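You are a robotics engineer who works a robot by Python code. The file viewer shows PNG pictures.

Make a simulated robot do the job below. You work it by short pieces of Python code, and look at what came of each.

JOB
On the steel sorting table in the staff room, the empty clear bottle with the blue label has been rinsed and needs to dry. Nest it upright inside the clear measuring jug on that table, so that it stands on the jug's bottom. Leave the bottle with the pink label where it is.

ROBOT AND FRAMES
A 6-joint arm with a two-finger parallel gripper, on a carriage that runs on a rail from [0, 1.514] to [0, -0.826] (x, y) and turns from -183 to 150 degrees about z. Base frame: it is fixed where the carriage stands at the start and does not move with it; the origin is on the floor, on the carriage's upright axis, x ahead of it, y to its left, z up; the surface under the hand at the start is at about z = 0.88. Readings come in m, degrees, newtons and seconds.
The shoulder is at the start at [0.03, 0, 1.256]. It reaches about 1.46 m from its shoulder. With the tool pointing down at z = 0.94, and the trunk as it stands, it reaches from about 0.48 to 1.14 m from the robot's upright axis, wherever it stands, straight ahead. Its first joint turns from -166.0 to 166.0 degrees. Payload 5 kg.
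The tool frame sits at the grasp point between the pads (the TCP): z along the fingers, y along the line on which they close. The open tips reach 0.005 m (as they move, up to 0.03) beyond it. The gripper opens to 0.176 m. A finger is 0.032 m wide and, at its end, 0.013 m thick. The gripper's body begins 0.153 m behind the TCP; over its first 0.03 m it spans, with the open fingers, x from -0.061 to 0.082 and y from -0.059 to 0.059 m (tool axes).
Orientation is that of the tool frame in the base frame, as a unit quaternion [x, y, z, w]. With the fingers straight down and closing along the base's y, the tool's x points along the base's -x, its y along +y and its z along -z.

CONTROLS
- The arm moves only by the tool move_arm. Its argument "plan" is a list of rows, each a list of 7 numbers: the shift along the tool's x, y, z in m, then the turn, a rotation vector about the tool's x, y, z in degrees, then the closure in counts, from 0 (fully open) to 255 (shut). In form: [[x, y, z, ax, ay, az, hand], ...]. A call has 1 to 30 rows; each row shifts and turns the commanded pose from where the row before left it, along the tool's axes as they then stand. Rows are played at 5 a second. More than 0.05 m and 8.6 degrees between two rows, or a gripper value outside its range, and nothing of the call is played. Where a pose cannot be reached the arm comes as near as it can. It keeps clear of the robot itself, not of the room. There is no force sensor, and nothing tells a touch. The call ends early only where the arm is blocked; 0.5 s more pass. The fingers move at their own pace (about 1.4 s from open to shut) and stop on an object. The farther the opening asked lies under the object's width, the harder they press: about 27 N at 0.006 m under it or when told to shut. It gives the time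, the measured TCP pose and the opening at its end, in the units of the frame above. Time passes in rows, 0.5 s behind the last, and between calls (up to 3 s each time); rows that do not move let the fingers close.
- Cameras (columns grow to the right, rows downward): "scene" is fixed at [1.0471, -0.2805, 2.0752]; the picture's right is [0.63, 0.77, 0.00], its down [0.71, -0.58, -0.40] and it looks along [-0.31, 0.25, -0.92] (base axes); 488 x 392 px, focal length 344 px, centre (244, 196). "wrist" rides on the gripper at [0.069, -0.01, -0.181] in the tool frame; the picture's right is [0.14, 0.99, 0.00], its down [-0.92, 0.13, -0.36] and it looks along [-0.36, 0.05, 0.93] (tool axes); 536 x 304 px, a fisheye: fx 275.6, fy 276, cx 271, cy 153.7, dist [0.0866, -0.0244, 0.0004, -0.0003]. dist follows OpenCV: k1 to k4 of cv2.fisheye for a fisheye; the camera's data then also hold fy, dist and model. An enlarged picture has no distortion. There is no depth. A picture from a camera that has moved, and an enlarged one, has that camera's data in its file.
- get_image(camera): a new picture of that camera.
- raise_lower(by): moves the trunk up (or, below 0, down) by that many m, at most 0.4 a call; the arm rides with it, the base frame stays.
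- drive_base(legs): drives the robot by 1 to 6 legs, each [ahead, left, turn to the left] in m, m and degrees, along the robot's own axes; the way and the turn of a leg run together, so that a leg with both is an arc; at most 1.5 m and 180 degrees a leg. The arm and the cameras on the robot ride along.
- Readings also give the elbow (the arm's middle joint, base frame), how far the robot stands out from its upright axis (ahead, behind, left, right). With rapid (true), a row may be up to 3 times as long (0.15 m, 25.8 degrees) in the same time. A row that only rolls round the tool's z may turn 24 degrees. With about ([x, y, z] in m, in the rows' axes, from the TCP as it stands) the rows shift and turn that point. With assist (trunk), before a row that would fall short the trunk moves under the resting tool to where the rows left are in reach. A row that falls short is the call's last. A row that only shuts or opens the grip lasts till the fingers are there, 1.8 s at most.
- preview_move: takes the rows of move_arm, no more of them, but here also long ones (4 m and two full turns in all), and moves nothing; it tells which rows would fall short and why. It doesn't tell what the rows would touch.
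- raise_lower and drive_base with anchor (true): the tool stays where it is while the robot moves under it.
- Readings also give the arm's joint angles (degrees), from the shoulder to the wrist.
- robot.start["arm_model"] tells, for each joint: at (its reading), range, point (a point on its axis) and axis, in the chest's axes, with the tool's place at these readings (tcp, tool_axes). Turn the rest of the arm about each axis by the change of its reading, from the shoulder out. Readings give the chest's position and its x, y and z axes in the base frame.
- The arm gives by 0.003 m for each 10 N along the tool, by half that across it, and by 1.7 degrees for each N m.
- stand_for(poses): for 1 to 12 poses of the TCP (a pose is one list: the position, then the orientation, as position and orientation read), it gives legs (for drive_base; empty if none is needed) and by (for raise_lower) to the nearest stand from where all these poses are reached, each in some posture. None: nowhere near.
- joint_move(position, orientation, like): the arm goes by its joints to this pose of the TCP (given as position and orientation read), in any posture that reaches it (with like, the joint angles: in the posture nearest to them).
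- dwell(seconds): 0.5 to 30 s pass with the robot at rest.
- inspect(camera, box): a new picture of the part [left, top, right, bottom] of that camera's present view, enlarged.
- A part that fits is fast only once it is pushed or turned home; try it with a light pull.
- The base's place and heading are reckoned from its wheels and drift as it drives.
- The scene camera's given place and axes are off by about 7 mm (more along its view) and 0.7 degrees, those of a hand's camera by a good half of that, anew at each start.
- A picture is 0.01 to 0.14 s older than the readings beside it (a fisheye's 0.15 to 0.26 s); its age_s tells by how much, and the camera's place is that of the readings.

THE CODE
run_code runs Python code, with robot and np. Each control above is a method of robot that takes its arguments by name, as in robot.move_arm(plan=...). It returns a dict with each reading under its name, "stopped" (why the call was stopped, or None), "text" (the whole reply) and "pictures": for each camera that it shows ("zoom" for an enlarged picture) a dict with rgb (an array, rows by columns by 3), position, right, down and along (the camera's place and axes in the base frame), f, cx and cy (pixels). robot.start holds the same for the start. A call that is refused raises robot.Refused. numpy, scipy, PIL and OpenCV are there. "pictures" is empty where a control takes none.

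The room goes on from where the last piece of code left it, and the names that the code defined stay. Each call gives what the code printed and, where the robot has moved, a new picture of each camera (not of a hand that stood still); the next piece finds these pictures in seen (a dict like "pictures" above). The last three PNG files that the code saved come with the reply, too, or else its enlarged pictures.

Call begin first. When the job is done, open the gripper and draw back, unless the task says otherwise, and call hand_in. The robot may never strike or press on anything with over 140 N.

Request:
begin()

```text
The code runs in /workdir/runs/start0.
time: 0.0
position: [0.5211, -0.4322, 1.3149]
orientation: [-0.001, 1.0, 0.0, 0.0]
grip_width: 0.1761
joint angles: [41.3, 17.1, 0.0, 105.5, 0.0, 57.4, -41.3]
elbow: [0.2072, -0.156, 1.8645]
trunk travel left (down, up): [-0.223, 0.127]
robot x, y, heading: [0.0009, -0.0001, 0.0]
stands out: [0.592, 0.247, 1.744, 1.056]
chest position: [0.0002, 0.0001, 1.2571]
chest axes: [[1.0, 0.0, 0.0], [0.0, 1.0, 0.0], [0.0, 0.0, 1.0]]
at 0 s; pictures: scene, wrist
```

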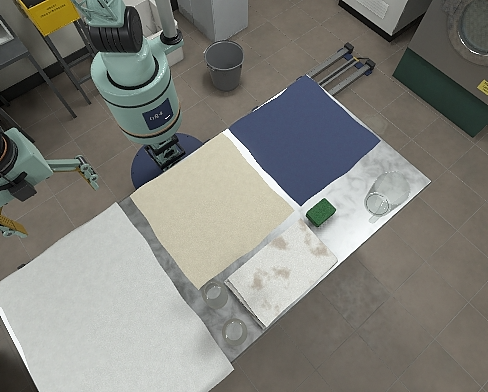

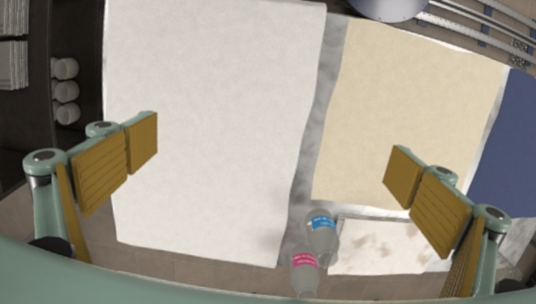

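```python
print(robot.start.keys())
print(robot.start['arm_model'])
for k,v in robot.start['pictures'].items():
    print(k,{a:b for a,b in v.items() if a!='rgb'})
from PIL import Image
r=robot.inspect(camera='scene',box=[185,265,275,360]); Image.fromarray(r['pictures']['zoom']['rgb']).save('a.png'); z1=r['pictures']['zoom']
print(r['text'])
r=robot.inspect(camera='scene',box=[345,155,435,235]); Image.fromarray(r['pictures']['zoom']['rgb']).save('b.png'); z2=r['pictures']['zoom']
r=robot.inspect(camera='wrist',box=[270,195,360,304]); Image.fromarray(r['pictures']['zoom']['rgb']).save('c.png'); z3=r['pictures']['zoom']
for z in (z1,z2,z3): print({a:b for a,b in z.items() if a!='rgb'}, z['rgb'].shape)
```

```text
dict_keys(['stopped', 'text', 'time', 'position', 'orientation', 'grip_width', 'joint angles', 'elbow', 'trunk travel left (down, up)', 'robot x, y, heading', 'stands out', 'chest position', 'chest axes', 'pictures', 'arm_model'])
{'at': [41.33, 17.12, 0.0, 105.53, -0.01, 57.35, -41.32], 'range': [[-164.0, 164.0], [-84.0, 118.0], [0.0, 0.0], [2.0, 147.0], [-164.0, 164.0], [-115.0, 115.0], [-172.0, 172.0]], 'point': [[0.03, 0.0, -0.178], [0.03, 0.0, 0.0], [0.0731, -0.0379, 0.1862], [0.2059, -0.1547, 0.6076], [0.3193, -0.2544, 0.5643], [0.5215, -0.4323, 0.3917], [0.5215, -0.4323, 0.3217]], 'axis': [[0.0, 0.0, -1.0], [0.6604, 0.7509, 0.0], [0.0, 0.0, 0.0], [0.6604, 0.7509, 0.0], [0.6323, -0.5561, -0.5395], [0.6603, 0.751, -0.0002], [-0.0001, -0.0001, -1.0]], 'slides': [False, False, False, False, False, False, False], 'tcp': [0.5215, -0.4324, 0.0587], 'tool_axes': [[-1.0, 0.0001, 0.0001], [0.0001, 1.0, -0.0001], [-0.0001, -0.0001, -1.0]]}
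scene {'position': array([ 1.0471, -0.2805,  2.0752]), 'right': array([0.6337, 0.7736, 0.    ]), 'down': array([ 0.71  , -0.5816, -0.3971]), 'along': array([-0.3072,  0.2516, -0.9178]), 'f': 344.5, 'cx': 244.0, 'cy': 196.0, 'age_s': 0.039}
wrist {'position': array([ 0.4518, -0.4414,  1.4967]), 'right': array([-0.1394,  0.9902,  0.    ]), 'down': array([0.9233, 0.13  , 0.3613]), 'along': array([ 0.3577,  0.0503, -0.9325]), 'f': 275.6, 'cx': 271.0, 'cy': 153.7, 'fy': 276.0, 'dist': array([ 0.0866, -0.0244,  0.0004, -0.0003]), 'model': 'fisheye', 'age_s': 0.242}
4.13 times; it has an f, cx and cy of its own
{'position': array([ 1.0471, -0.2805,  2.0752]), 'right': array([0.6337, 0.7736, 0.    ]), 'down': array([ 0.71  , -0.5816, -0.3971]), 'along': array([-0.3072,  0.2516, -0.9178]), 'f': 1421.6, 'cx': 301.8, 'cy': -284.7, 'age_s': 0.039} (392, 488, 3)
{'position': array([ 1.0471, -0.2805,  2.0752]), 'right': array([0.6337, 0.7736, 0.    ]), 'down': array([ 0.71  , -0.5816, -0.3971]), 'along': array([-0.3072,  0.2516, -0.9178]), 'f': 1688.2, 'cx': -471.4, 'cy': 200.9, 'age_s': 0.039} (392, 488, 3)
{'position': array([ 0.4518, -0.4414,  1.4967]), 'right': array([-0.1394,  0.9902,  0.    ]), 'down': array([0.9233, 0.13  , 0.3613]), 'along': array([ 0.3577,  0.0503, -0.9325]), 'f': 1172.7, 'cx': 58.7, 'cy': -176.8, 'age_s': 0.242} (536, 536, 3)
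at 0 s; pictures: a.png, b.png, c.png
```

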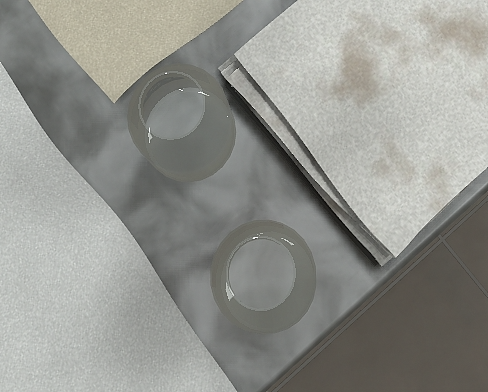

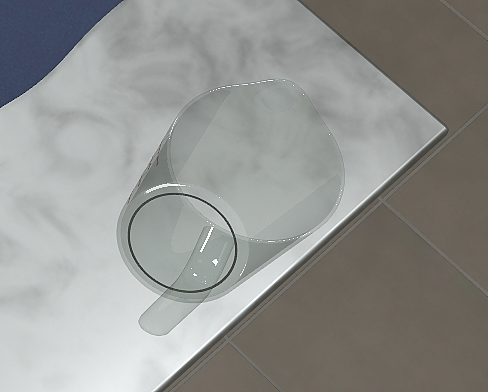

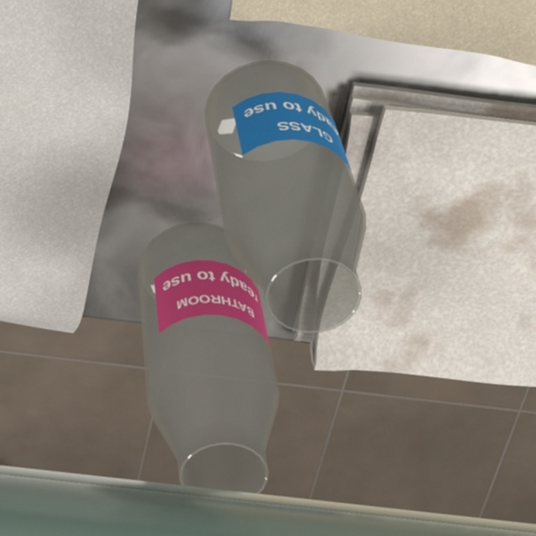

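```python
import cv2
from scipy.spatial.transform import Rotation as Rot
def ray(p,u,v):
    if p.get('model')=='fisheye':
        K=np.array([[p['f'],0,p['cx']],[0,p['fy'],p['cy']],[0,0,1]])
        x,y=cv2.fisheye.undistortPoints(np.array([[[u,v]]],float),K,np.array(p['dist'],float))[0,0]
    else:
        x=(u-p['cx'])/p['f']; y=(v-p['cy'])/p['f']
    d=np.array(p['along'])+x*np.array(p['right'])+y*np.array(p['down'])
    return np.array(p['position']), d/np.linalg.norm(d)
def onz(p,u,v,z):
    o,d=ray(p,u,v); return o+d*(z-o[2])/d[2]
def tri(*rs):
    A=np.zeros((3,3));b=np.zeros(3)
    for o,d in rs:
        M=np.eye(3)-np.outer(d,d);A+=M;b+=M@o
    x=np.linalg.solve(A,b)
    return x,[np.linalg.norm(np.cross(x-o,d)) for o,d in rs]
def proj(p,X):
    X=np.atleast_2d(X)-np.array(p['position'])
    c=np.stack([X@p['right'],X@p['down'],X@p['along']],1)
    if p.get('model')=='fisheye':
        K=np.array([[p['f'],0,p['cx']],[0,p['fy'],p['cy']],[0,0,1]])
        return cv2.fisheye.distortPoints((c[:,:2]/c[:,2:])[None],K,np.array(p['dist'],float))[0]
    return c[:,:2]/c[:,2:]*p['f']+[p['cx'],p['cy']]
print('blue mouth',tri(ray(z1,173,106),ray(z3,314,295)))
print('pink mouth',tri(ray(z1,262,273),ray(z3,224,469)))
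print('blue base',onz(z3,266,110,0.88),onz(z1,182,125,0.88))
print('cream corner',tri(ray(z1,115,102),ray(z3,231,20)))
print('towel corner',tri(ray(z1,394,259),ray(z3,314,370)))
print('jug base',onz(z2,182,243,0.885), onz(z2,128,243,0.885),onz(z2,237,243,0.885))
for z in (1.0,1.03,1.06,1.09): print('jug top',onz(z2,256,163,z),onz(z2,167,160,z),onz(z2,345,175,z))
print('table corner',onz(z2,447,128,0.88), onz(z2,160,390,0.88))
```

```text
blue mouth (array([ 0.87222412, -0.25447001,  1.02440148]), [np.float64(0.004110488844186992), np.float64(0.004110488844186877)])
pink mouth (array([ 1.0005982 , -0.27547298,  1.02193902]), [np.float64(0.0034244910271955488), np.float64(0.0034244910271955782)])
blue base [ 0.86008736 -0.25354754  0.88      ] [ 0.86649213 -0.2587405   0.88      ]
cream corner (array([ 0.81209461, -0.28647675,  0.86051451]), [np.float64(0.004022839407520292), np.float64(0.004022839407520331)])
towel corner (array([ 1.05149254, -0.1882896 ,  0.89343211]), [np.float64(0.004828655003803221), np.float64(0.00482865500380306)])
jug base [0.99035846 0.4078175  0.885     ] [0.96435299 0.37607089 0.885     ] [1.01684551 0.44015201 0.885     ]
jug top [0.98783803 0.42690343 1.        ] [0.94674634 0.38039303 1.        ] [1.03337216 0.46793465 1.        ]
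jug top [0.98949154 0.40716561 1.03      ] [0.94954639 0.36195294 1.03      ] [1.03375519 0.44705198 1.03      ]
jug top [0.99114506 0.38742779 1.06      ] [0.95234644 0.34351284 1.06      ] [1.03413822 0.42616932 1.06      ]
jug top [0.99279857 0.36768997 1.09      ] [0.95514648 0.32507274 1.09      ] [1.03452125 0.40528666 1.09      ]
table corner [1.05623098 0.64519119 0.88      ] [1.05869806 0.31044965 0.88      ]
at 0 s; pictures: none, as the robot has not moved
```

```python
state={'p':np.array(robot.start['position']),'R':Rot.from_quat(robot.start['orientation']),'g':0}
Rdown=Rot.from_quat([0,1,0,0])
def yawR(a,tilt=0):
    # a: turn about base z ; tilt: about the tool's y
    return Rot.from_euler('z',a,degrees=True)*Rdown*Rot.from_euler('y',tilt,degrees=True)
def rows_to(p0,R0,p1,R1,g,step=0.04,ang=7.0):
    p0=np.array(p0,float);p1=np.array(p1,float)
    rv=(R0.inv()*R1).as_rotvec()
    n=int(max(1,np.ceil(np.linalg.norm(p1-p0)/step),np.ceil(np.degrees(np.linalg.norm(rv))/ang)))
    rows=[];R=R0
    for i in range(n):
        d=R.inv().apply((p1-p0)/n)
        rows.append([*map(float,d),*map(float,np.degrees(rv/n)),int(g)])
        R=R*Rot.from_rotvec(rv/n)
    return rows
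def show(r):
    print({k:r.get(k) for k in ('stopped','time','position','orientation','grip_width','joint angles','robot x, y, heading','chest position')})
def go(p,R=None,g=None,step=0.04,ang=7.0,quiet=False):
    global last
    if R is None:R=state['R']
    if g is None:g=state['g']
    rows=rows_to(state['p'],state['R'],p,R,g,step,ang)
    for i in range(0,len(rows),30):
        r=robot.move_arm(plan=rows[i:i+30]); last=r
        if r['stopped']:
            print('STOPPED',r['text'])
            state.update(p=np.array(r['position']),R=Rot.from_quat(r['orientation']),g=g); return r
    state.update(p=np.array(p,float),R=R,g=g)
    if not quiet: show(r)
    return r
def prev(p,R):
    rows=rows_to(state['p'],state['R'],p,R,state['g'],step=1,ang=90)
    return robot.preview_move(plan=rows)['text']
for p in ([0.87,-0.255,1.0],[0.87,-0.255,1.25],[0.99,0.41,1.25],[0.99,0.41,1.0]):
    print(p,prev(p,Rdown))
```

```text
[0.87, -0.255, 1.0] every row is in reach
[0.87, -0.255, 1.25] every row is in reach
[0.99, 0.41, 1.25] every row is in reach
[0.99, 0.41, 1.0] every row is in reach
at 0 s; pictures: scene, wrist
```

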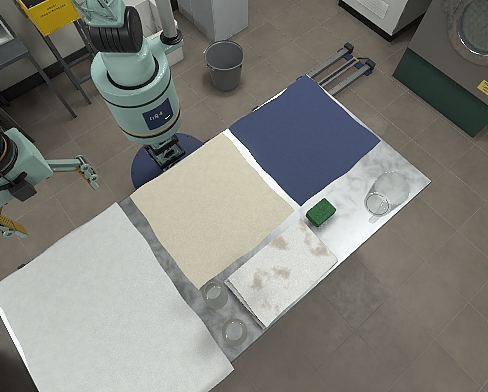

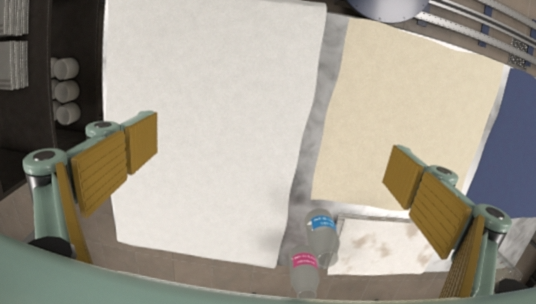

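```python
r=go([0.80,0.40,1.20],Rdown)
views={}
def snap(name,box=None,fn=None):
    if box is None:
        p=robot.get_image(camera='wrist')['pictures']['wrist']
    else:
        p=robot.inspect(camera='wrist',box=[int(b) for b in box])['pictures']['zoom']
    views[name]=p
    Image.fromarray(p['rgb']).save(fn or name+'.png')
    return p
def snap_at(name,X,half=60):
    p=robot.get_image(camera='wrist')['pictures']['wrist']
    u,v=proj(p,X)[0]
    return snap(name,[max(0,u-half),max(0,v-half),min(536,u+half),min(304,v+half)])
snap_at('j1',[0.99,0.41,0.96],65)
```

```text
{'stopped': None, 'time': 5.2, 'position': [0.8011, 0.3991, 1.1993], 'orientation': [0.0, 1.0, -0.002, -0.001], 'grip_width': 0.1761, 'joint angles': [-27.4, 38.8, 0.0, 81.9, -0.2, 59.6, 27.6], 'robot x, y, heading': [0.0009, -0.0002, 0.0], 'chest position': [0.0002, 0.0, 1.2571]}
at 5 s; pictures: scene, wrist, j1.png
```

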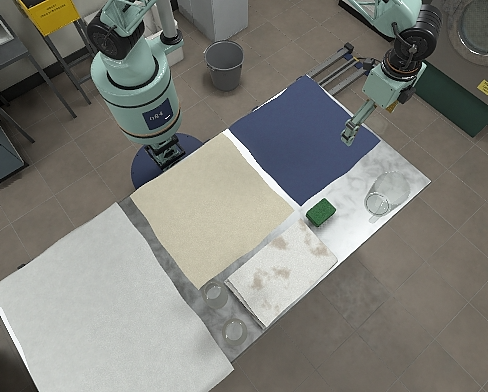

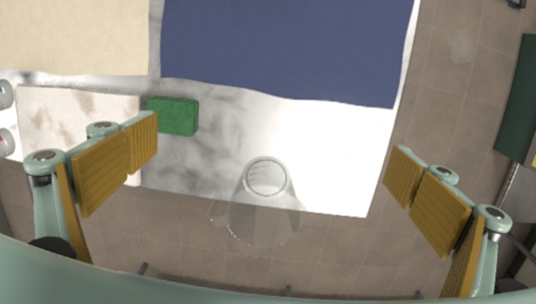

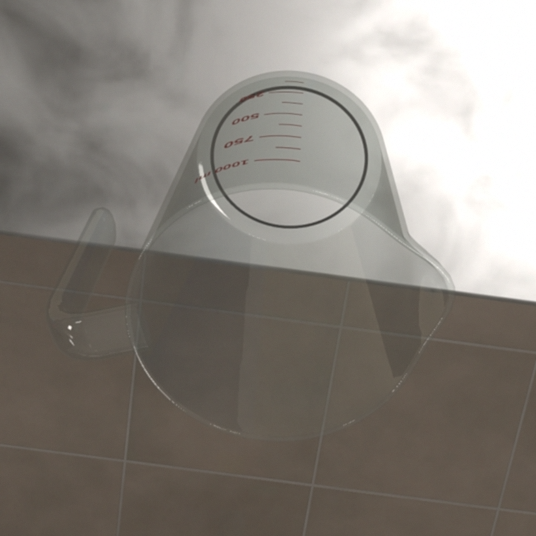

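```python
r=go([0.93,0.41,1.16],Rdown)
snap_at('j2',[0.99,0.41,0.98],75)
r=go([1.04,0.41,1.16],Rdown)
snap_at('j3',[0.99,0.41,0.98],75)
```

```text
{'stopped': None, 'time': 6.5, 'position': [0.9307, 0.4101, 1.1583], 'orientation': [0.0, 1.0, -0.001, -0.006], 'grip_width': 0.1761, 'joint angles': [-24.4, 52.0, 0.0, 59.3, 0.2, 69.5, 24.3], 'robot x, y, heading': [0.0009, -0.0001, 0.0], 'chest position': [-0.0003, 0.0001, 1.2571]}
{'stopped': None, 'time': 7.7, 'position': [1.0407, 0.4082, 1.1577], 'orientation': [0.0, 1.0, 0.0, -0.002], 'grip_width': 0.1761, 'joint angles': [-22.0, 68.3, 0.0, 22.7, 0.1, 89.1, 22.0], 'robot x, y, heading': [0.0009, -0.0001, 0.0], 'chest position': [-0.0001, 0.0, 1.2571]}
at 8 s; pictures: scene, wrist, j2.png, j3.png
```

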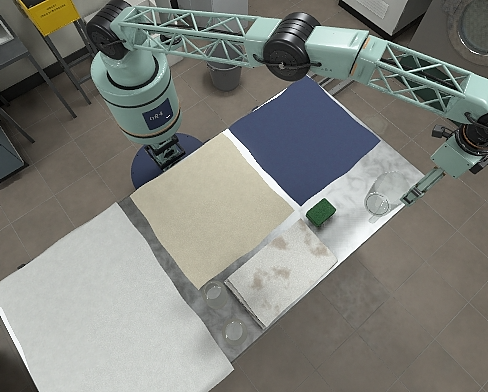

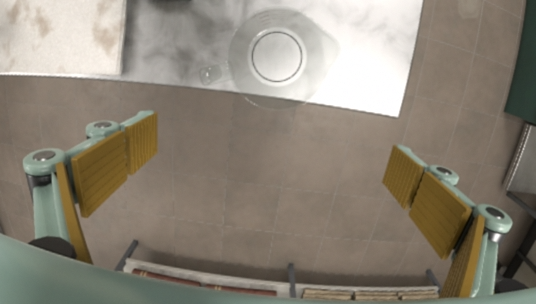

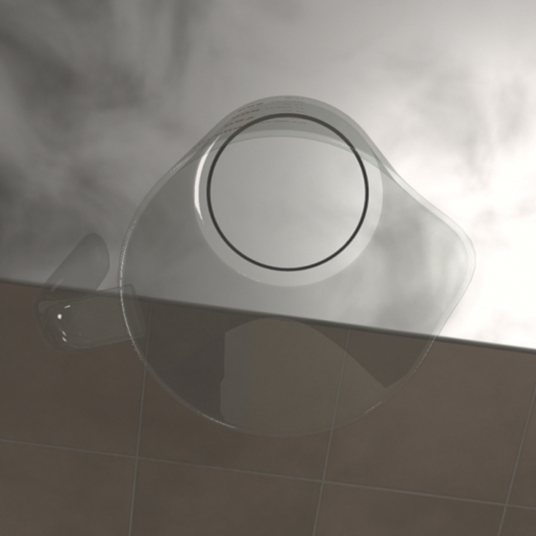

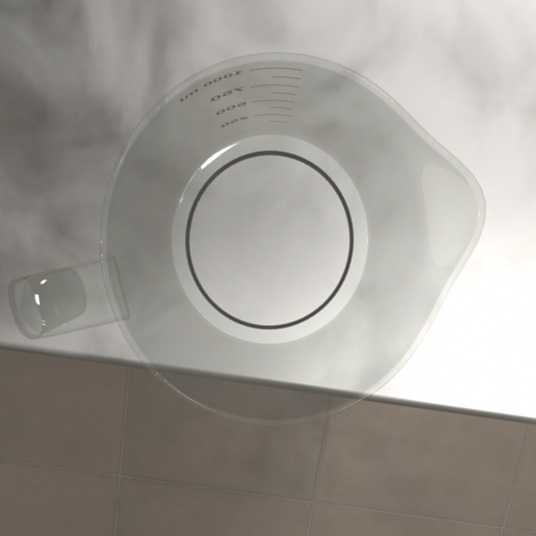

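```python
from scipy.optimize import least_squares
def fitc(obs,x0):
    def res(x):
        out=[]
        for p,pts in obs:
            for u,v in pts:
                X=onz(p,u,v,x[2]); out.append(np.hypot(*(X[:2]-x[:2]))-x[3])
        return np.array(out)
    s=least_squares(res,x0); return np.round(s.x,4),np.round(s.fun*1000,1)
ring=[(views['j1'],[(212,157),(367,157),(290,87),(290,227)]),
      (views['j2'],[(208,191),(368,191),(288,114),(288,269)]),
      (views['j3'],[(187,240),(352,240),(270,153),(270,328)])]
print(fitc(ring,[0.99,0.41,0.88,0.04]))
print(fitc(ring+[(z2,[(128,243),(237,243),(182,194),(182,292)])],[0.99,0.41,0.88,0.04]))
rim=[(views['j1'],[(128,305),(160,387),(215,428),(280,440),(350,422),(275,184),(200,200)]),
     (views['j2'],[(120,280),(150,368),(215,424),(280,436),(360,415),(150,195)]),
     (views['j3'],[(100,240),(130,140),(200,71),(280,52),(160,378),(210,412),(275,425),(360,400)])]
print(fitc(rim,[0.99,0.41,1.03,0.06]))
for n in ('j1','j2','j3'): print(views[n]['position'],views[n]['f'])
print('spout',tri(ray(views['j1'],455,290),ray(views['j2'],476,258),ray(views['j3'],487,207)))
print('bottom inner',fitc([(views['j3'],[(171,240),(368,240),(270,134),(270,344)]),(views['j2'],[(194,190),(383,190),(288,287)])],[0.99,0.41,0.88,0.04]))
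```

```text
(array([0.9811, 0.4136, 0.8772, 0.0405]), array([-0.4,  0.8,  1.6, -1.1, -1.2,  1.1, -3.2,  2.7,  1.8, -1.8,  1.4,
       -1.7]))
(array([0.984 , 0.4143, 0.8721, 0.0411]), array([-0.2,  0.1,  1.8, -1.9, -1.1,  0.5, -1.8,  0.8,  2.1, -1.9,  4.1,
       -4.8, -3.8,  5.6, -2.4,  2.8]))
(array([0.9797, 0.4124, 1.022 , 0.0596]), array([ 0.3, -0.9,  0.1, -0.3, -1.8,  0.7,  1.4, -1.9, -0.5,  2.7,  2.6,
        1.4, -3.8,  1.7,  0.8,  0.8, -0.1,  0.1, -0.1, -0.9, -2.3]))
[0.7326 0.3906 1.382 ] 1069.3
[0.8639 0.4008 1.3412] 943.9
[0.9716 0.3996 1.3389] 886.7
spout (array([0.95732812, 0.4786705 , 1.02337098]), [np.float64(0.0016152060623397125), np.float64(0.0029565468856629583), np.float64(0.0018150622725880798)])
bottom inner (array([0.9792, 0.4129, 0.9022, 0.0456]), array([ 2. , -1.9,  0.4, -0.1, -2.3,  1.6,  0.4]))
at 8 s; pictures: none, as the robot has not moved
```

```python
r=go([0.90,0.30,1.20],Rdown,quiet=True)
r=go([0.66,-0.255,1.16],Rdown)
snap_at('b1',[0.87,-0.255,0.96],60)
r=go([0.80,-0.255,1.14],Rdown)
snap_at('b2',[0.87,-0.255,0.98],60)
r=go([0.93,-0.255,1.14],Rdown)
snap_at('b3',[0.87,-0.255,0.98],60)
```

```text
{'stopped': None, 'time': 13.5, 'position': [0.6645, -0.2548, 1.16], 'orientation': [0.0, 1.0, 0.006, 0.003], 'grip_width': 0.1761, 'joint angles': [22.3, 27.2, 0.0, 111.0, 1.1, 41.8, -23.2], 'robot x, y, heading': [0.0009, -0.0001, 0.0], 'chest position': [0.0002, 0.0005, 1.2571]}
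{'stopped': None, 'time': 15.5, 'position': [0.7997, -0.2563, 1.1365], 'orientation': [0.0, 1.0, 0.0, 0.0], 'grip_width': 0.1761, 'joint angles': [18.4, 37.2, 0.0, 94.1, 0.0, 48.7, -18.4], 'robot x, y, heading': [0.0009, -0.0001, 0.0], 'chest position': [0.0002, 0.0001, 1.2571]}
{'stopped': None, 'time': 16.8, 'position': [0.9324, -0.2541, 1.14], 'orientation': [0.001, 1.0, 0.001, -0.006], 'grip_width': 0.1761, 'joint angles': [15.7, 47.4, 0.0, 71.8, -0.2, 61.5, -15.6], 'robot x, y, heading': [0.0009, -0.0001, 0.0], 'chest position': [-0.0002, 0.0002, 1.2571]}
at 17 s; pictures: scene, wrist, b1.png, b2.png, b3.png
```

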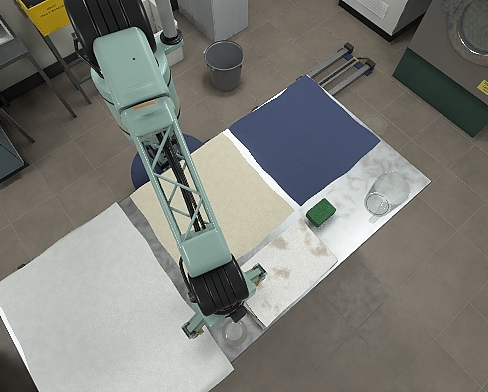

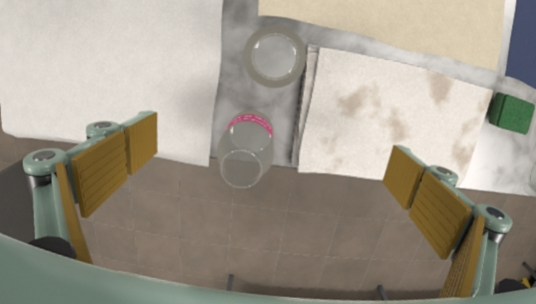

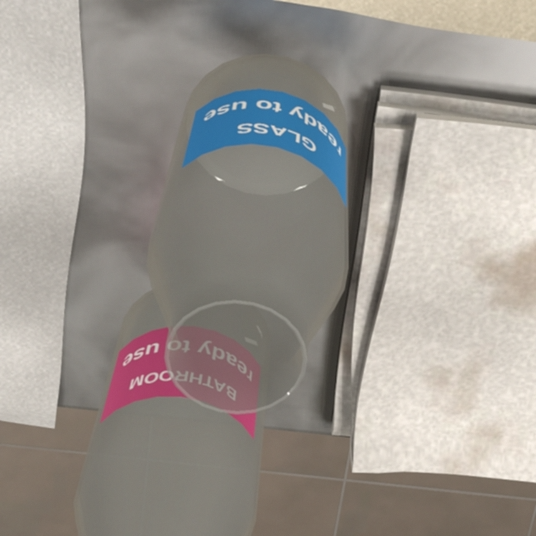

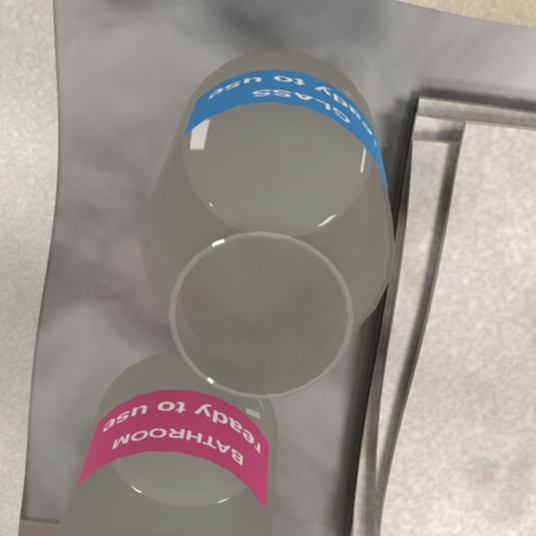

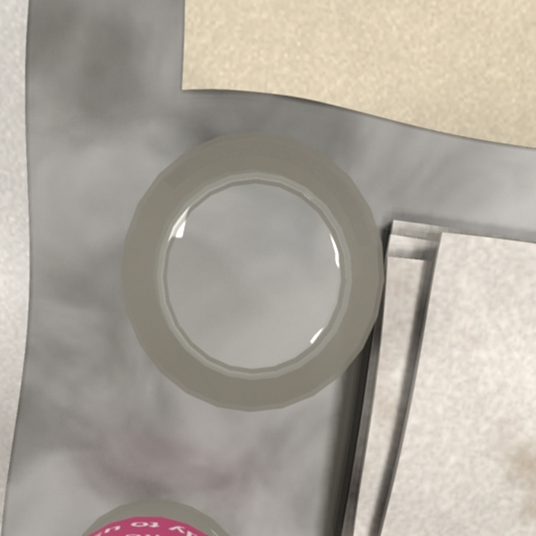

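```python
mouth=[(views['b1'],[(165,355),(307,357),(236,300),(238,413)]),
       (views['b2'],[(169,313),(354,315),(261,231),(261,397)]),
       (views['b3'],[(156,276),(351,276),(254,172),(254,380)])]
print(fitc(mouth,[0.87,-0.255,1.02,0.025]))
for n in ('b1','b2','b3'): print(views[n]['position'],views[n]['along'],views[n]['f'])
for z in (0.97,0.985,1.0):
    a=onz(views['b3'],122,272,z);b=onz(views['b3'],384,272,z);print(z,(a+b)/2,np.linalg.norm(a-b))
    a=onz(views['b2'],141,240,z);b=onz(views['b2'],393,250,z);print(z,(a+b)/2,np.linalg.norm(a-b))
    a=onz(views['b1'],148,255,z);b=onz(views['b1'],347,270,z);print(z,(a+b)/2,np.linalg.norm(a-b))
for i in range(3): show(robot.dwell(seconds=0.7))
snap_at('b4',[0.87,-0.255,0.98],60)
print(views['b4']['position'],views['b4']['along'])
```

```text
(array([ 0.8672, -0.2607,  1.0247,  0.0248]), array([ 4.4, -4.8,  0.1, -0.2, -3.6,  3.8,  0.5, -0.6, -0.9,  1. , -0.6,
        0.9]))
[ 0.5943 -0.2669  1.3404] [ 0.363   0.0601 -0.9299] 1132.9
[ 0.7318 -0.266   1.3191] [ 0.3589  0.0518 -0.932 ] 1199.7
[ 0.8645 -0.2646  1.3216] [ 0.3481  0.0486 -0.9362] 1095.6
0.97 [ 0.86632405 -0.25923269  0.97      ] 0.07893077540986056
0.97 [ 0.86664429 -0.25682876  0.97      ] 0.07863608316768389
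0.97 [ 0.8679588  -0.26517096  0.97      ] 0.07802089690400137
0.985 [ 0.86624623 -0.25946167  0.985     ] 0.07556342151012248
0.985 [ 0.86085035 -0.25722282  0.985     ] 0.07525727695881748
0.985 [ 0.8568765  -0.26524098  0.985     ] 0.0748613033468739
1.0 [ 0.86616841 -0.25969065  1.        ] 0.07219606761038441
1.0 [ 0.85505641 -0.25761689  1.        ] 0.07187847074995107
1.0 [ 0.84579421 -0.265311    1.        ] 0.07170170978974642
{'stopped': None, 'time': 17.5, 'position': [0.9325, -0.2546, 1.1401], 'orientation': [-0.001, 1.0, 0.0, 0.0], 'grip_width': 0.1761, 'joint angles': [15.8, 47.0, 0.0, 72.6, 0.0, 60.4, -15.8], 'robot x, y, heading': [0.0009, -0.0001, 0.0], 'chest position': [0.0002, 0.0001, 1.2571]}
{'stopped': None, 'time': 18.2, 'position': [0.9315, -0.2553, 1.1389], 'orientation': [-0.001, 1.0, 0.0, 0.0], 'grip_width': 0.1761, 'joint angles': [15.8, 47.0, 0.0, 72.6, 0.0, 60.4, -15.8], 'robot x, y, heading': [0.0009, -0.0001, 0.0], 'chest position': [0.0002, 0.0001, 1.2571]}
{'stopped': None, 'time': 18.9, 'position': [0.9315, -0.2553, 1.1389], 'orientation': [-0.001, 1.0, 0.0, 0.0], 'grip_width': 0.1761, 'joint angles': [15.8, 47.0, 0.0, 72.6, 0.0, 60.4, -15.8], 'robot x, y, heading': [0.0009, -0.0001, 0.0], 'chest position': [0.0002, 0.0001, 1.2571]}
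[ 0.8629 -0.2643  1.3214] [ 0.3599  0.0506 -0.9317]
at 19 s; pictures: scene, wrist, b4.png
```

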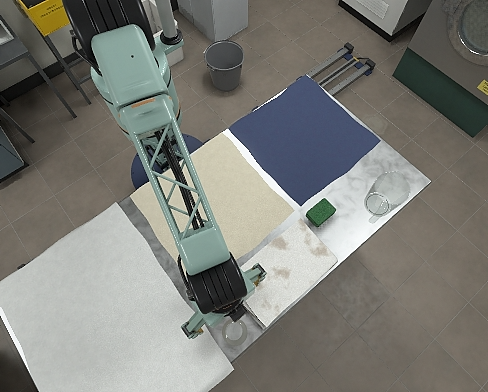

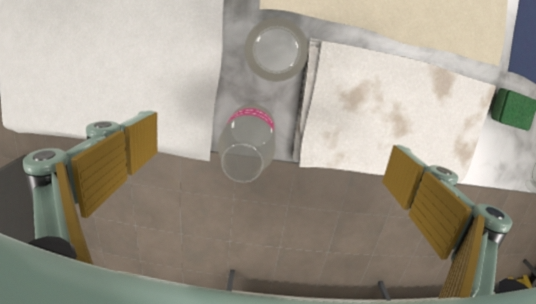

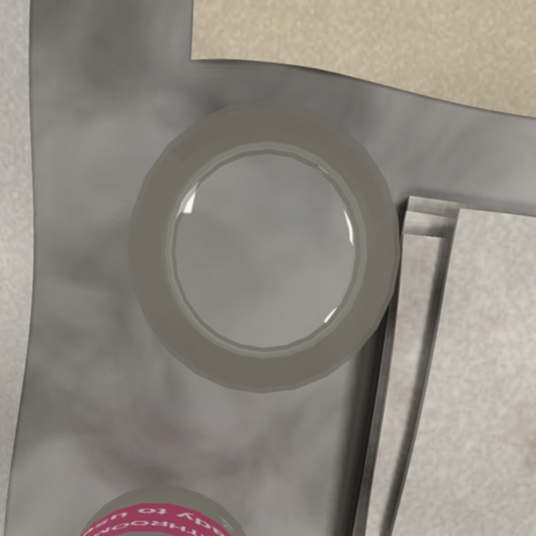

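```python
print(fitc([(views['b4'],[(164,250),(365,250),(265,142),(265,358)]),mouth[1]],[0.87,-0.255,1.02,0.025]))
r=go([0.70,-0.33,1.16],Rdown,quiet=True)
print(prev([0.70,-0.36,1.02],yawR(25,-48)))
r=go([0.70,-0.36,1.12],yawR(25,-48),quiet=True)
r=go([0.70,-0.36,1.02],yawR(25,-48))
show(robot.dwell(seconds=1.5))
snap_at('b5',[0.87,-0.255,0.96],70)
```

```text
(array([ 0.8624, -0.2579,  1.033 ,  0.0241]), array([ 0.6, -0.5,  0.2,  0. , -0.5,  0.6, -0.3, -0.2]))
every row is in reach
{'stopped': None, 'time': 24.0, 'position': [0.7022, -0.3588, 1.0188], 'orientation': [-0.197, 0.891, 0.089, 0.398], 'grip_width': 0.1761, 'joint angles': [46.1, 44.6, 0.0, 121.5, 95.8, 45.2, -161.1], 'robot x, y, heading': [0.0009, -0.0001, 0.0], 'chest position': [0.0005, 0.0, 1.2571]}
{'stopped': None, 'time': 25.5, 'position': [0.7021, -0.3587, 1.0193], 'orientation': [-0.197, 0.892, 0.088, 0.397], 'grip_width': 0.1761, 'joint angles': [46.1, 44.5, 0.0, 121.5, 95.8, 45.0, -161.0], 'robot x, y, heading': [0.0009, -0.0001, 0.0], 'chest position': [0.0002, 0.0001, 1.2571]}
at 26 s; pictures: scene, wrist, b5.png
```

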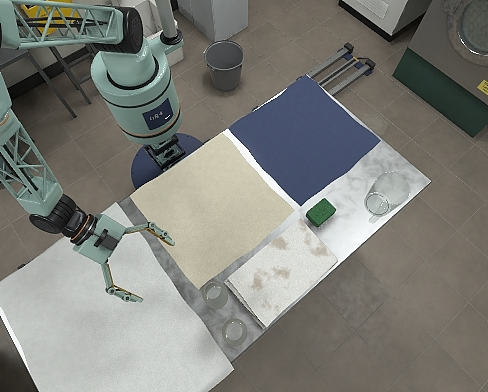

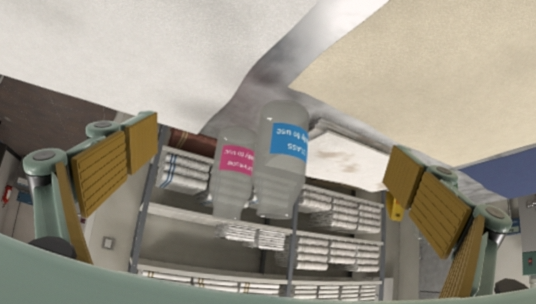

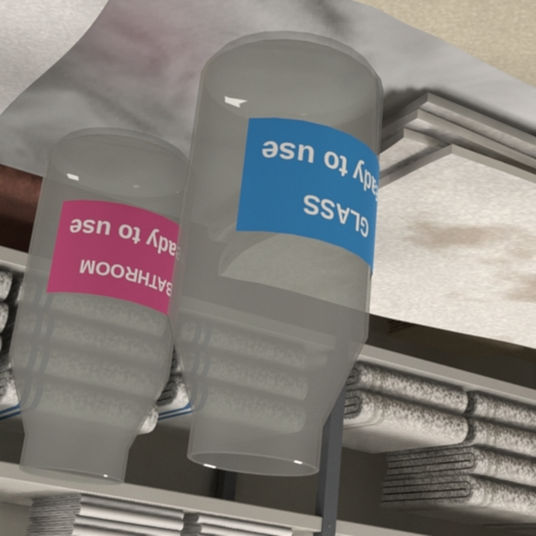

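```python
def prof(p,u,v,c):
    o,d=ray(p,u,v); t=((np.array(c)-o[:2])@d[:2])/(d[:2]@d[:2]); X=o+t*d
    e=X[:2]-c
    return round(float(np.sign(d[0]*e[1]-d[1]*e[0])*np.linalg.norm(e)),4), round(float(X[2]),4)
c=[0.8624,-0.2579]
for uv in [(188,457),(319,467),(190,417),(322,428),(172,330),(365,345),(201,75),(383,95)]:
    print(uv,prof(views['b5'],*uv,c))
print(fitc([(views['b4'],[(164,250),(365,250),(265,142),(265,358)]),mouth[1],(views['b5'],[(188,458),(319,467),(253,474),(255,452)])],[0.87,-0.255,1.02,0.025]))
im=Image.fromarray(views['b5']['rgb']).crop((140,280,400,500)).resize((1040,880),Image.BICUBIC); im.save('a.png')
```

```text
(188, 457) (-0.0236, 1.0378)
(319, 467) (0.0236, 1.0365)
(190, 417) (-0.0246, 1.0234)
(322, 428) (0.0237, 1.0225)
(172, 330) (-0.0352, 0.9921)
(365, 345) (0.0373, 0.9905)
(201, 75) (-0.0369, 0.8833)
(383, 95) (0.0385, 0.885)
(array([ 0.8613, -0.2581,  1.0377,  0.0244]), array([ 0. , -1.3, -1.6,  0.5, -1.2,  0.2,  0. , -1.9, -0.1, -0.1,  2.7,
        2.9]))
at 26 s; pictures: a.png
```

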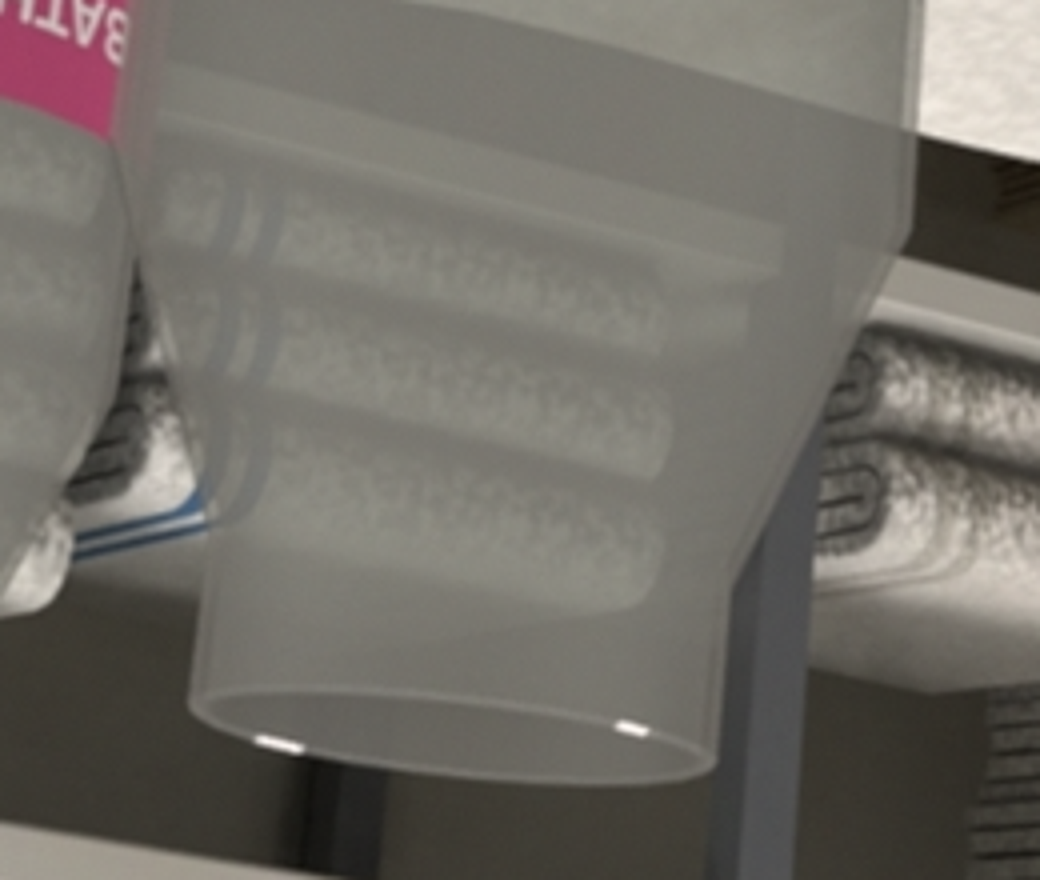

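```python
r=go([0.70,-0.36,1.14],yawR(25,-48),quiet=True)
r=go([0.70,-0.30,1.16],Rdown,quiet=True)
show(robot.dwell(seconds=1.2))
def grip(g):
    r=robot.move_arm(plan=[[0,0,0,0,0,0,int(g)]]); state['g']=int(g); return r
snap('f0',[100,90,200,190])
r=grip(185); r=robot.dwell(seconds=1.0); show(r); gr=r
snap('f1',[205,85,345,225])
snap('f2')
```

```text
{'stopped': None, 'time': 30.0, 'position': [0.701, -0.2995, 1.1598], 'orientation': [-0.001, 1.0, -0.001, 0.0], 'grip_width': 0.1761, 'joint angles': [24.0, 30.5, 0.0, 104.4, -0.3, 45.0, -23.8], 'robot x, y, heading': [0.0009, -0.0001, 0.0], 'chest position': [0.0003, 0.0001, 1.2571]}
{'stopped': None, 'time': 32.3, 'position': [0.701, -0.2996, 1.1597], 'orientation': [-0.001, 1.0, -0.002, 0.0], 'grip_width': 0.0481, 'joint angles': [24.0, 30.6, 0.0, 104.4, -0.3, 45.0, -23.8], 'robot x, y, heading': [0.0009, -0.0001, 0.0], 'chest position': [0.0002, 0.0001, 1.2571]}
at 32 s; pictures: scene, wrist, f0.png, f1.png, f2.png
```

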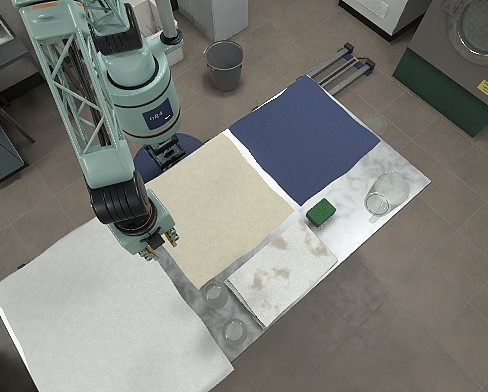

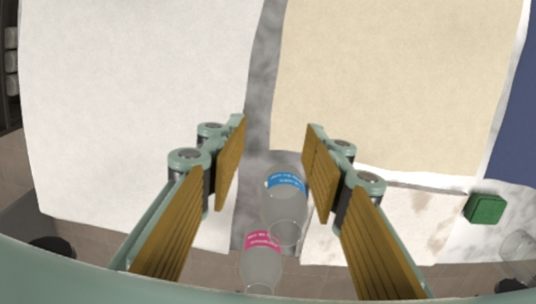

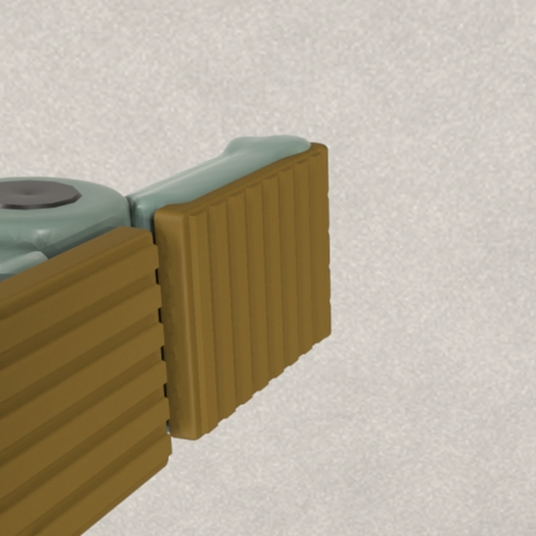

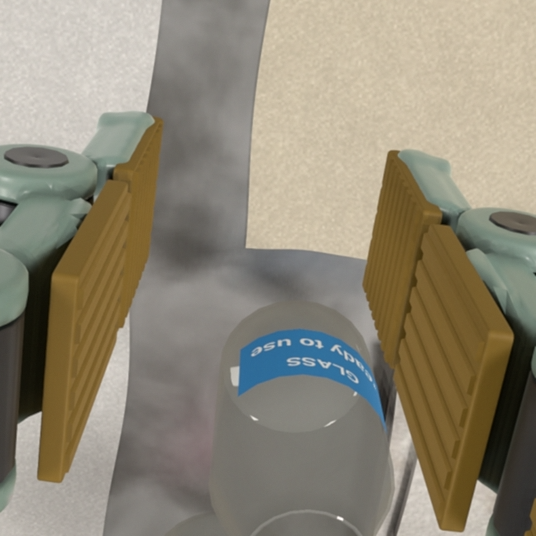

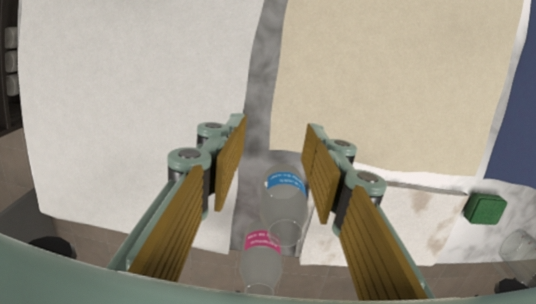

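```python
P=np.array(gr['position']);Rt=Rot.from_quat(gr['orientation'])
def tray(p,u,v):
    o,d=ray(p,u,v); return Rt.inv().apply(o-P),Rt.inv().apply(d)
def onax(p,u,v,ax,val):
    o,d=tray(p,u,v); return np.round(o+d*(val-o[ax])/d[ax],4)
print('open',onax(views['f0'],328,147,1,-0.088),onax(views['f0'],331,335,1,-0.088),onax(views['f0'],190,212,1,-0.088),onax(views['f0'],200,436,1,-0.088))
for uv in [(163,120),(148,262),(389,152),(363,283)]:
    print(uv,[onax(views['f1'],*uv,2,z) for z in (0.02,0.025,0.03)])
print(tray(views['f1'],0,0)[0])
```

```text
open [ 0.0155 -0.088   0.0109] [-0.0169 -0.088   0.0108] [ 0.0166 -0.088  -0.0321] [-0.0145 -0.088  -0.033 ]
(163, 120) [array([ 0.0193, -0.0217,  0.02  ]), array([ 0.0181, -0.022 ,  0.025 ]), array([ 0.0169, -0.0223,  0.03  ])]
(148, 262) [array([-0.0115, -0.0216,  0.02  ]), array([-0.0135, -0.0219,  0.025 ]), array([-0.0155, -0.0222,  0.03  ])]
(389, 152) [array([0.0191, 0.0245, 0.02  ]), array([0.0178, 0.0253, 0.025 ]), array([0.0166, 0.0262, 0.03  ])]
(363, 283) [array([-0.01  ,  0.0243,  0.02  ]), array([-0.012 ,  0.0252,  0.025 ]), array([-0.0139,  0.026 ,  0.03  ])]
[ 0.06871999 -0.0102885  -0.18146002]
at 32 s; pictures: none, as the robot has not moved
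```

```python
grip(125)
r=go([0.862,-0.260,1.16],Rdown,quiet=True)
r=go([0.862,-0.260,1.085],Rdown,step=0.02,quiet=True)
gr=robot.dwell(seconds=1.5); show(gr)
snap('g1',[200,65,350,215])
```

```text
{'stopped': None, 'time': 37.6, 'position': [0.8613, -0.2607, 1.0857], 'orientation': [0.0, 1.0, -0.003, 0.0], 'grip_width': 0.0895, 'joint angles': [17.2, 44.1, 0.0, 86.5, -0.3, 49.3, -17.0], 'robot x, y, heading': [0.0009, -0.0001, 0.0], 'chest position': [0.0002, 0.0001, 1.2571]}
at 38 s; pictures: scene, wrist, g1.png
```

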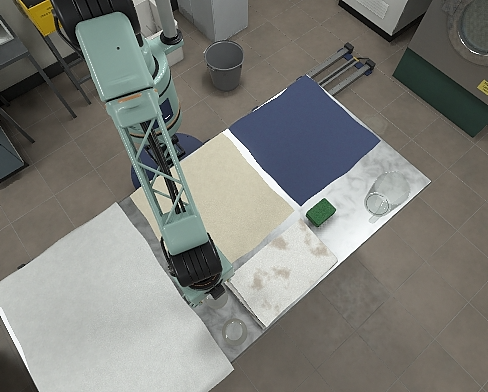

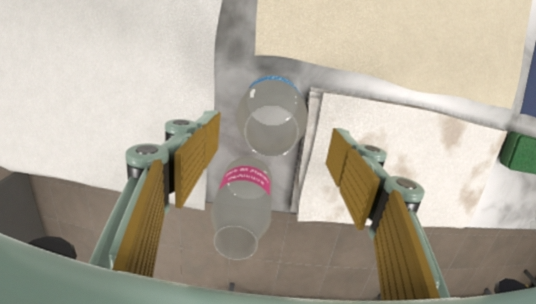

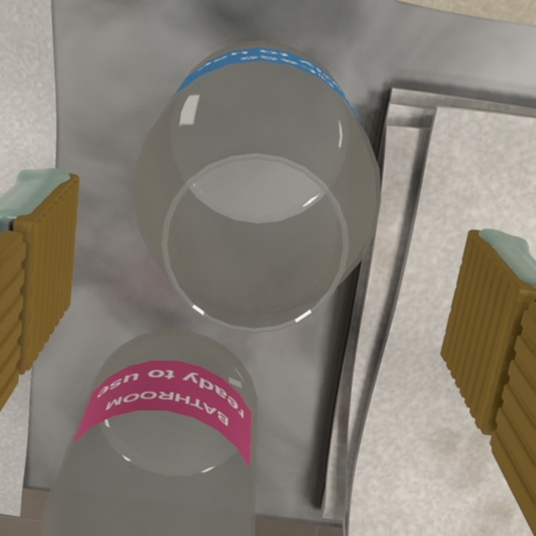

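```python
mg=(views['g1'],[(161,243),(349,243),(255,153),(255,331)])
mb4=(views['b4'],[(164,250),(365,250),(265,142),(265,358)])
print(fitc([mg,mb4],[0.87,-0.255,1.02,0.025]))
print(fitc([mg,mb4,mouth[1]],[0.87,-0.255,1.02,0.025]))
for z in (1.03,1.035,1.04): print(onz(views['g1'],255,243,z))
P=np.array(gr['position']);Rt=Rot.from_quat(gr['orientation'])
for z in (1.05,1.055,1.06):
    pts=np.array([onz(views['g1'],*uv,z) for uv in [(79,177),(71,305),(469,232),(442,355)]]); print(z,pts.mean(0),pts[1,0]-pts[0,0],pts[3,0]-pts[2,0],pts[2,1]-pts[0,1])
```

```text
(array([ 0.8624, -0.2586,  1.0331,  0.0242]), array([ 0.3,  0.1, -0.2, -0.2, -0.1,  0.1, -0. ,  0. ]))
(array([ 0.8624, -0.2582,  1.033 ,  0.0241]), array([ 0.8, -0.2, -0.1, -0.1,  0.3, -0.3,  0.1, -0. , -0.8,  0.9, -0.4,
       -0.3]))
[ 0.86275376 -0.25864669  1.03      ]
[ 0.8612766  -0.25884756  1.035     ]
[ 0.85979944 -0.25904843  1.04      ]
1.05 [ 0.86297895 -0.25566167  1.05      ] 0.03231319161174384 0.03234629844901682 0.09352569757995866
1.055 [ 0.86136097 -0.25594951  1.055     ] 0.031571382805230086 0.031603729614099074 0.09137864299823326
1.06 [ 0.859743   -0.25623735  1.06      ] 0.03082957399871622 0.03086116077918133 0.0892315884165078
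at 38 s; pictures: none, as the robot has not moved
```

```python
r=go([0.863,-0.2615,1.049],Rdown,step=0.01,quiet=True)
grip(163)
gr=robot.dwell(seconds=1.5); show(gr)
snap('g2',[200,75,350,225])
```

```text
{'stopped': None, 'time': 40.8, 'position': [0.8621, -0.2615, 1.0489], 'orientation': [0.0, 1.0, -0.002, 0.0], 'grip_width': 0.0635, 'joint angles': [17.4, 46.2, 0.0, 87.2, -0.3, 46.5, -17.1], 'robot x, y, heading': [0.0009, -0.0001, 0.0], 'chest position': [0.0002, 0.0001, 1.2571]}
at 41 s; pictures: scene, wrist, g2.png
```

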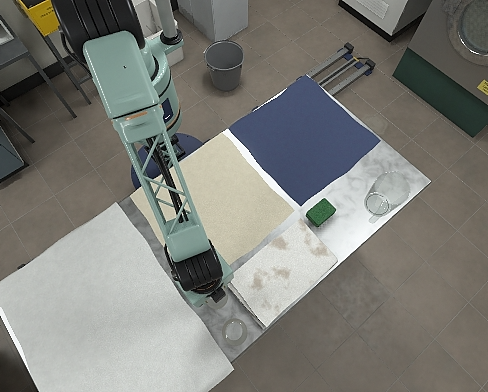

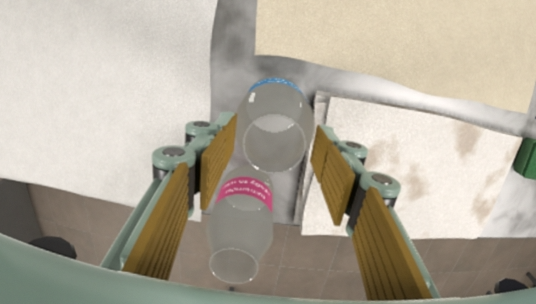

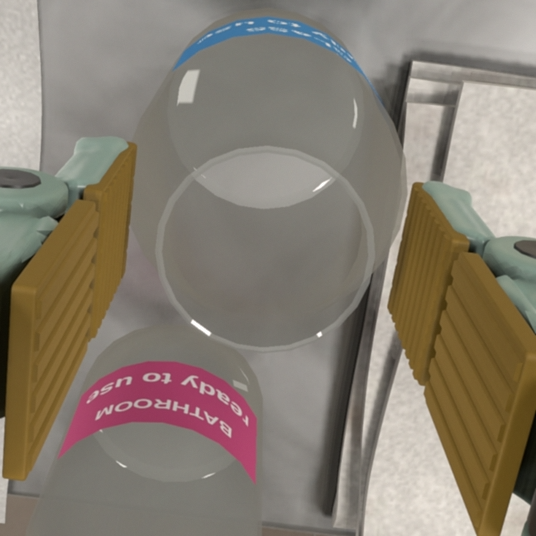

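```python
r=robot.move_arm(plan=[[0,0,0,0,0,0,g] for g in (170,178,185,193,193,193)]); state['g']=193
gr=robot.dwell(seconds=1.0); show(gr)
snap('g3',[200,75,350,225])
```

```text
{'stopped': None, 'time': 44.2, 'position': [0.8621, -0.2616, 1.0492], 'orientation': [0.0, 1.0, -0.003, 0.0], 'grip_width': 0.0481, 'joint angles': [17.4, 46.2, 0.0, 87.2, -0.3, 46.5, -17.1], 'robot x, y, heading': [0.0009, -0.0001, 0.0], 'chest position': [0.0001, 0.0001, 1.2571]}
at 44 s; pictures: scene, wrist, g3.png
```

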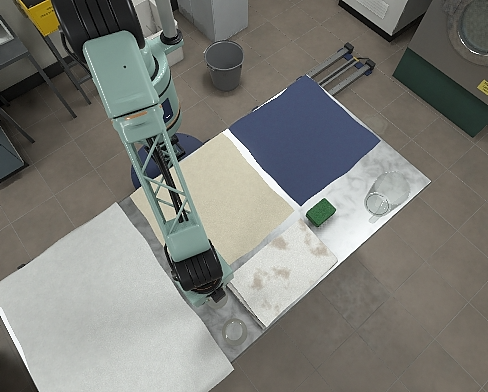

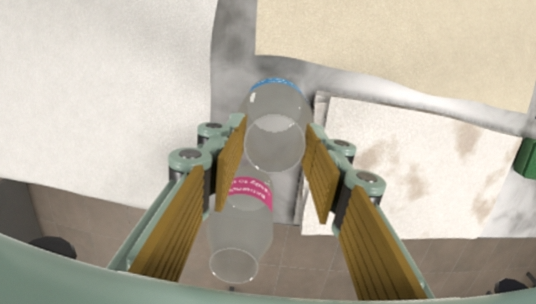

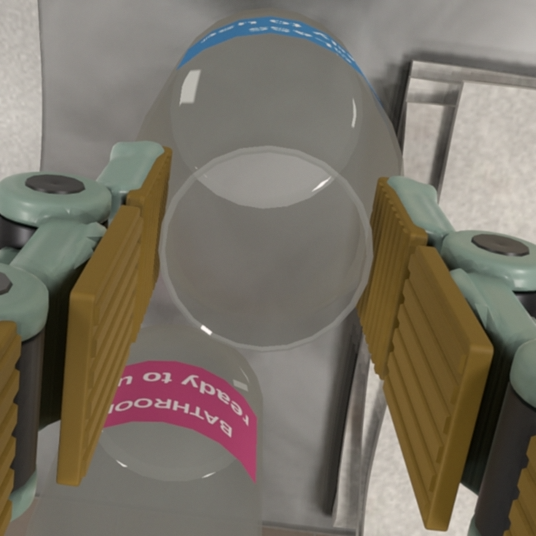

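```python
r=go([0.863,-0.2615,1.079],Rdown,step=0.008,quiet=True)
gr=robot.dwell(seconds=1.0); show(gr)
snap('g4',[200,75,350,225])
```

```text
{'stopped': None, 'time': 46.5, 'position': [0.864, -0.2622, 1.0793], 'orientation': [0.0, 1.0, 0.0, -0.003], 'grip_width': 0.0481, 'joint angles': [17.4, 44.8, 0.0, 86.0, -0.1, 49.4, -17.3], 'robot x, y, heading': [0.0009, -0.0001, 0.0], 'chest position': [0.0002, 0.0001, 1.2571]}
at 46 s; pictures: scene, wrist, g4.png
```

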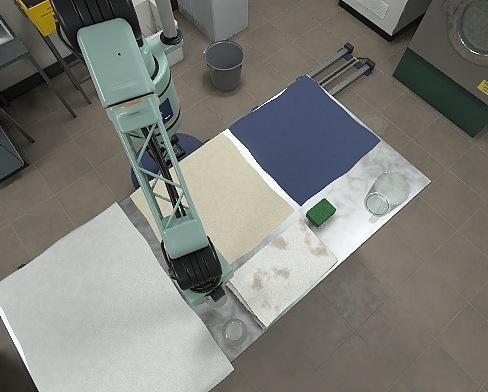

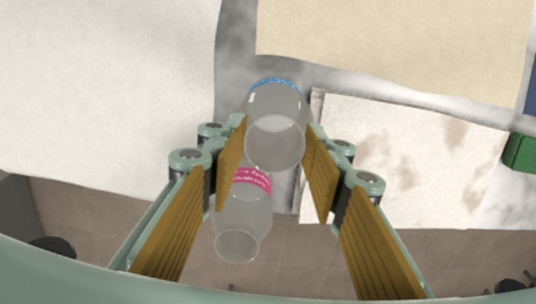

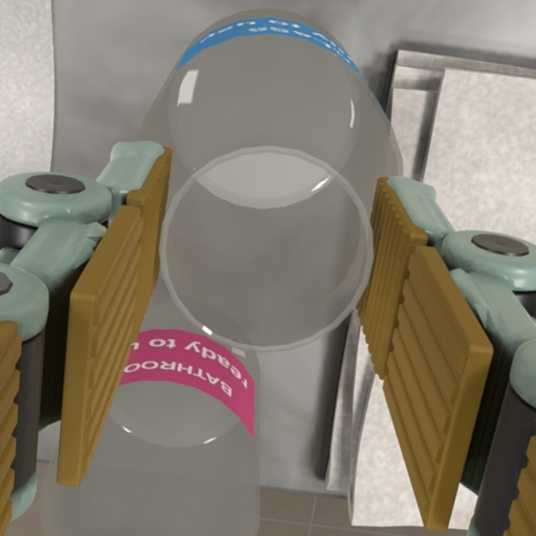

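```python
r=go([0.863,-0.2615,1.25],Rdown,step=0.02,quiet=True)
r=go([0.90,0.32,1.25],Rdown,step=0.025,quiet=True)
gr=robot.dwell(seconds=1.5); show(gr)
snap('g5',[200,75,350,225])
snap_at('j4',[0.98,0.41,0.96],65)
```

```text
{'stopped': None, 'time': 55.5, 'position': [0.9008, 0.318, 1.2516], 'orientation': [0.0, 1.0, -0.001, -0.001], 'grip_width': 0.0478, 'joint angles': [-20.1, 42.4, 0.0, 68.0, 0.0, 69.7, 20.1], 'robot x, y, heading': [0.0009, -0.0001, 0.0], 'chest position': [0.0002, 0.0001, 1.2571]}
at 56 s; pictures: scene, wrist, g5.png, j4.png
```

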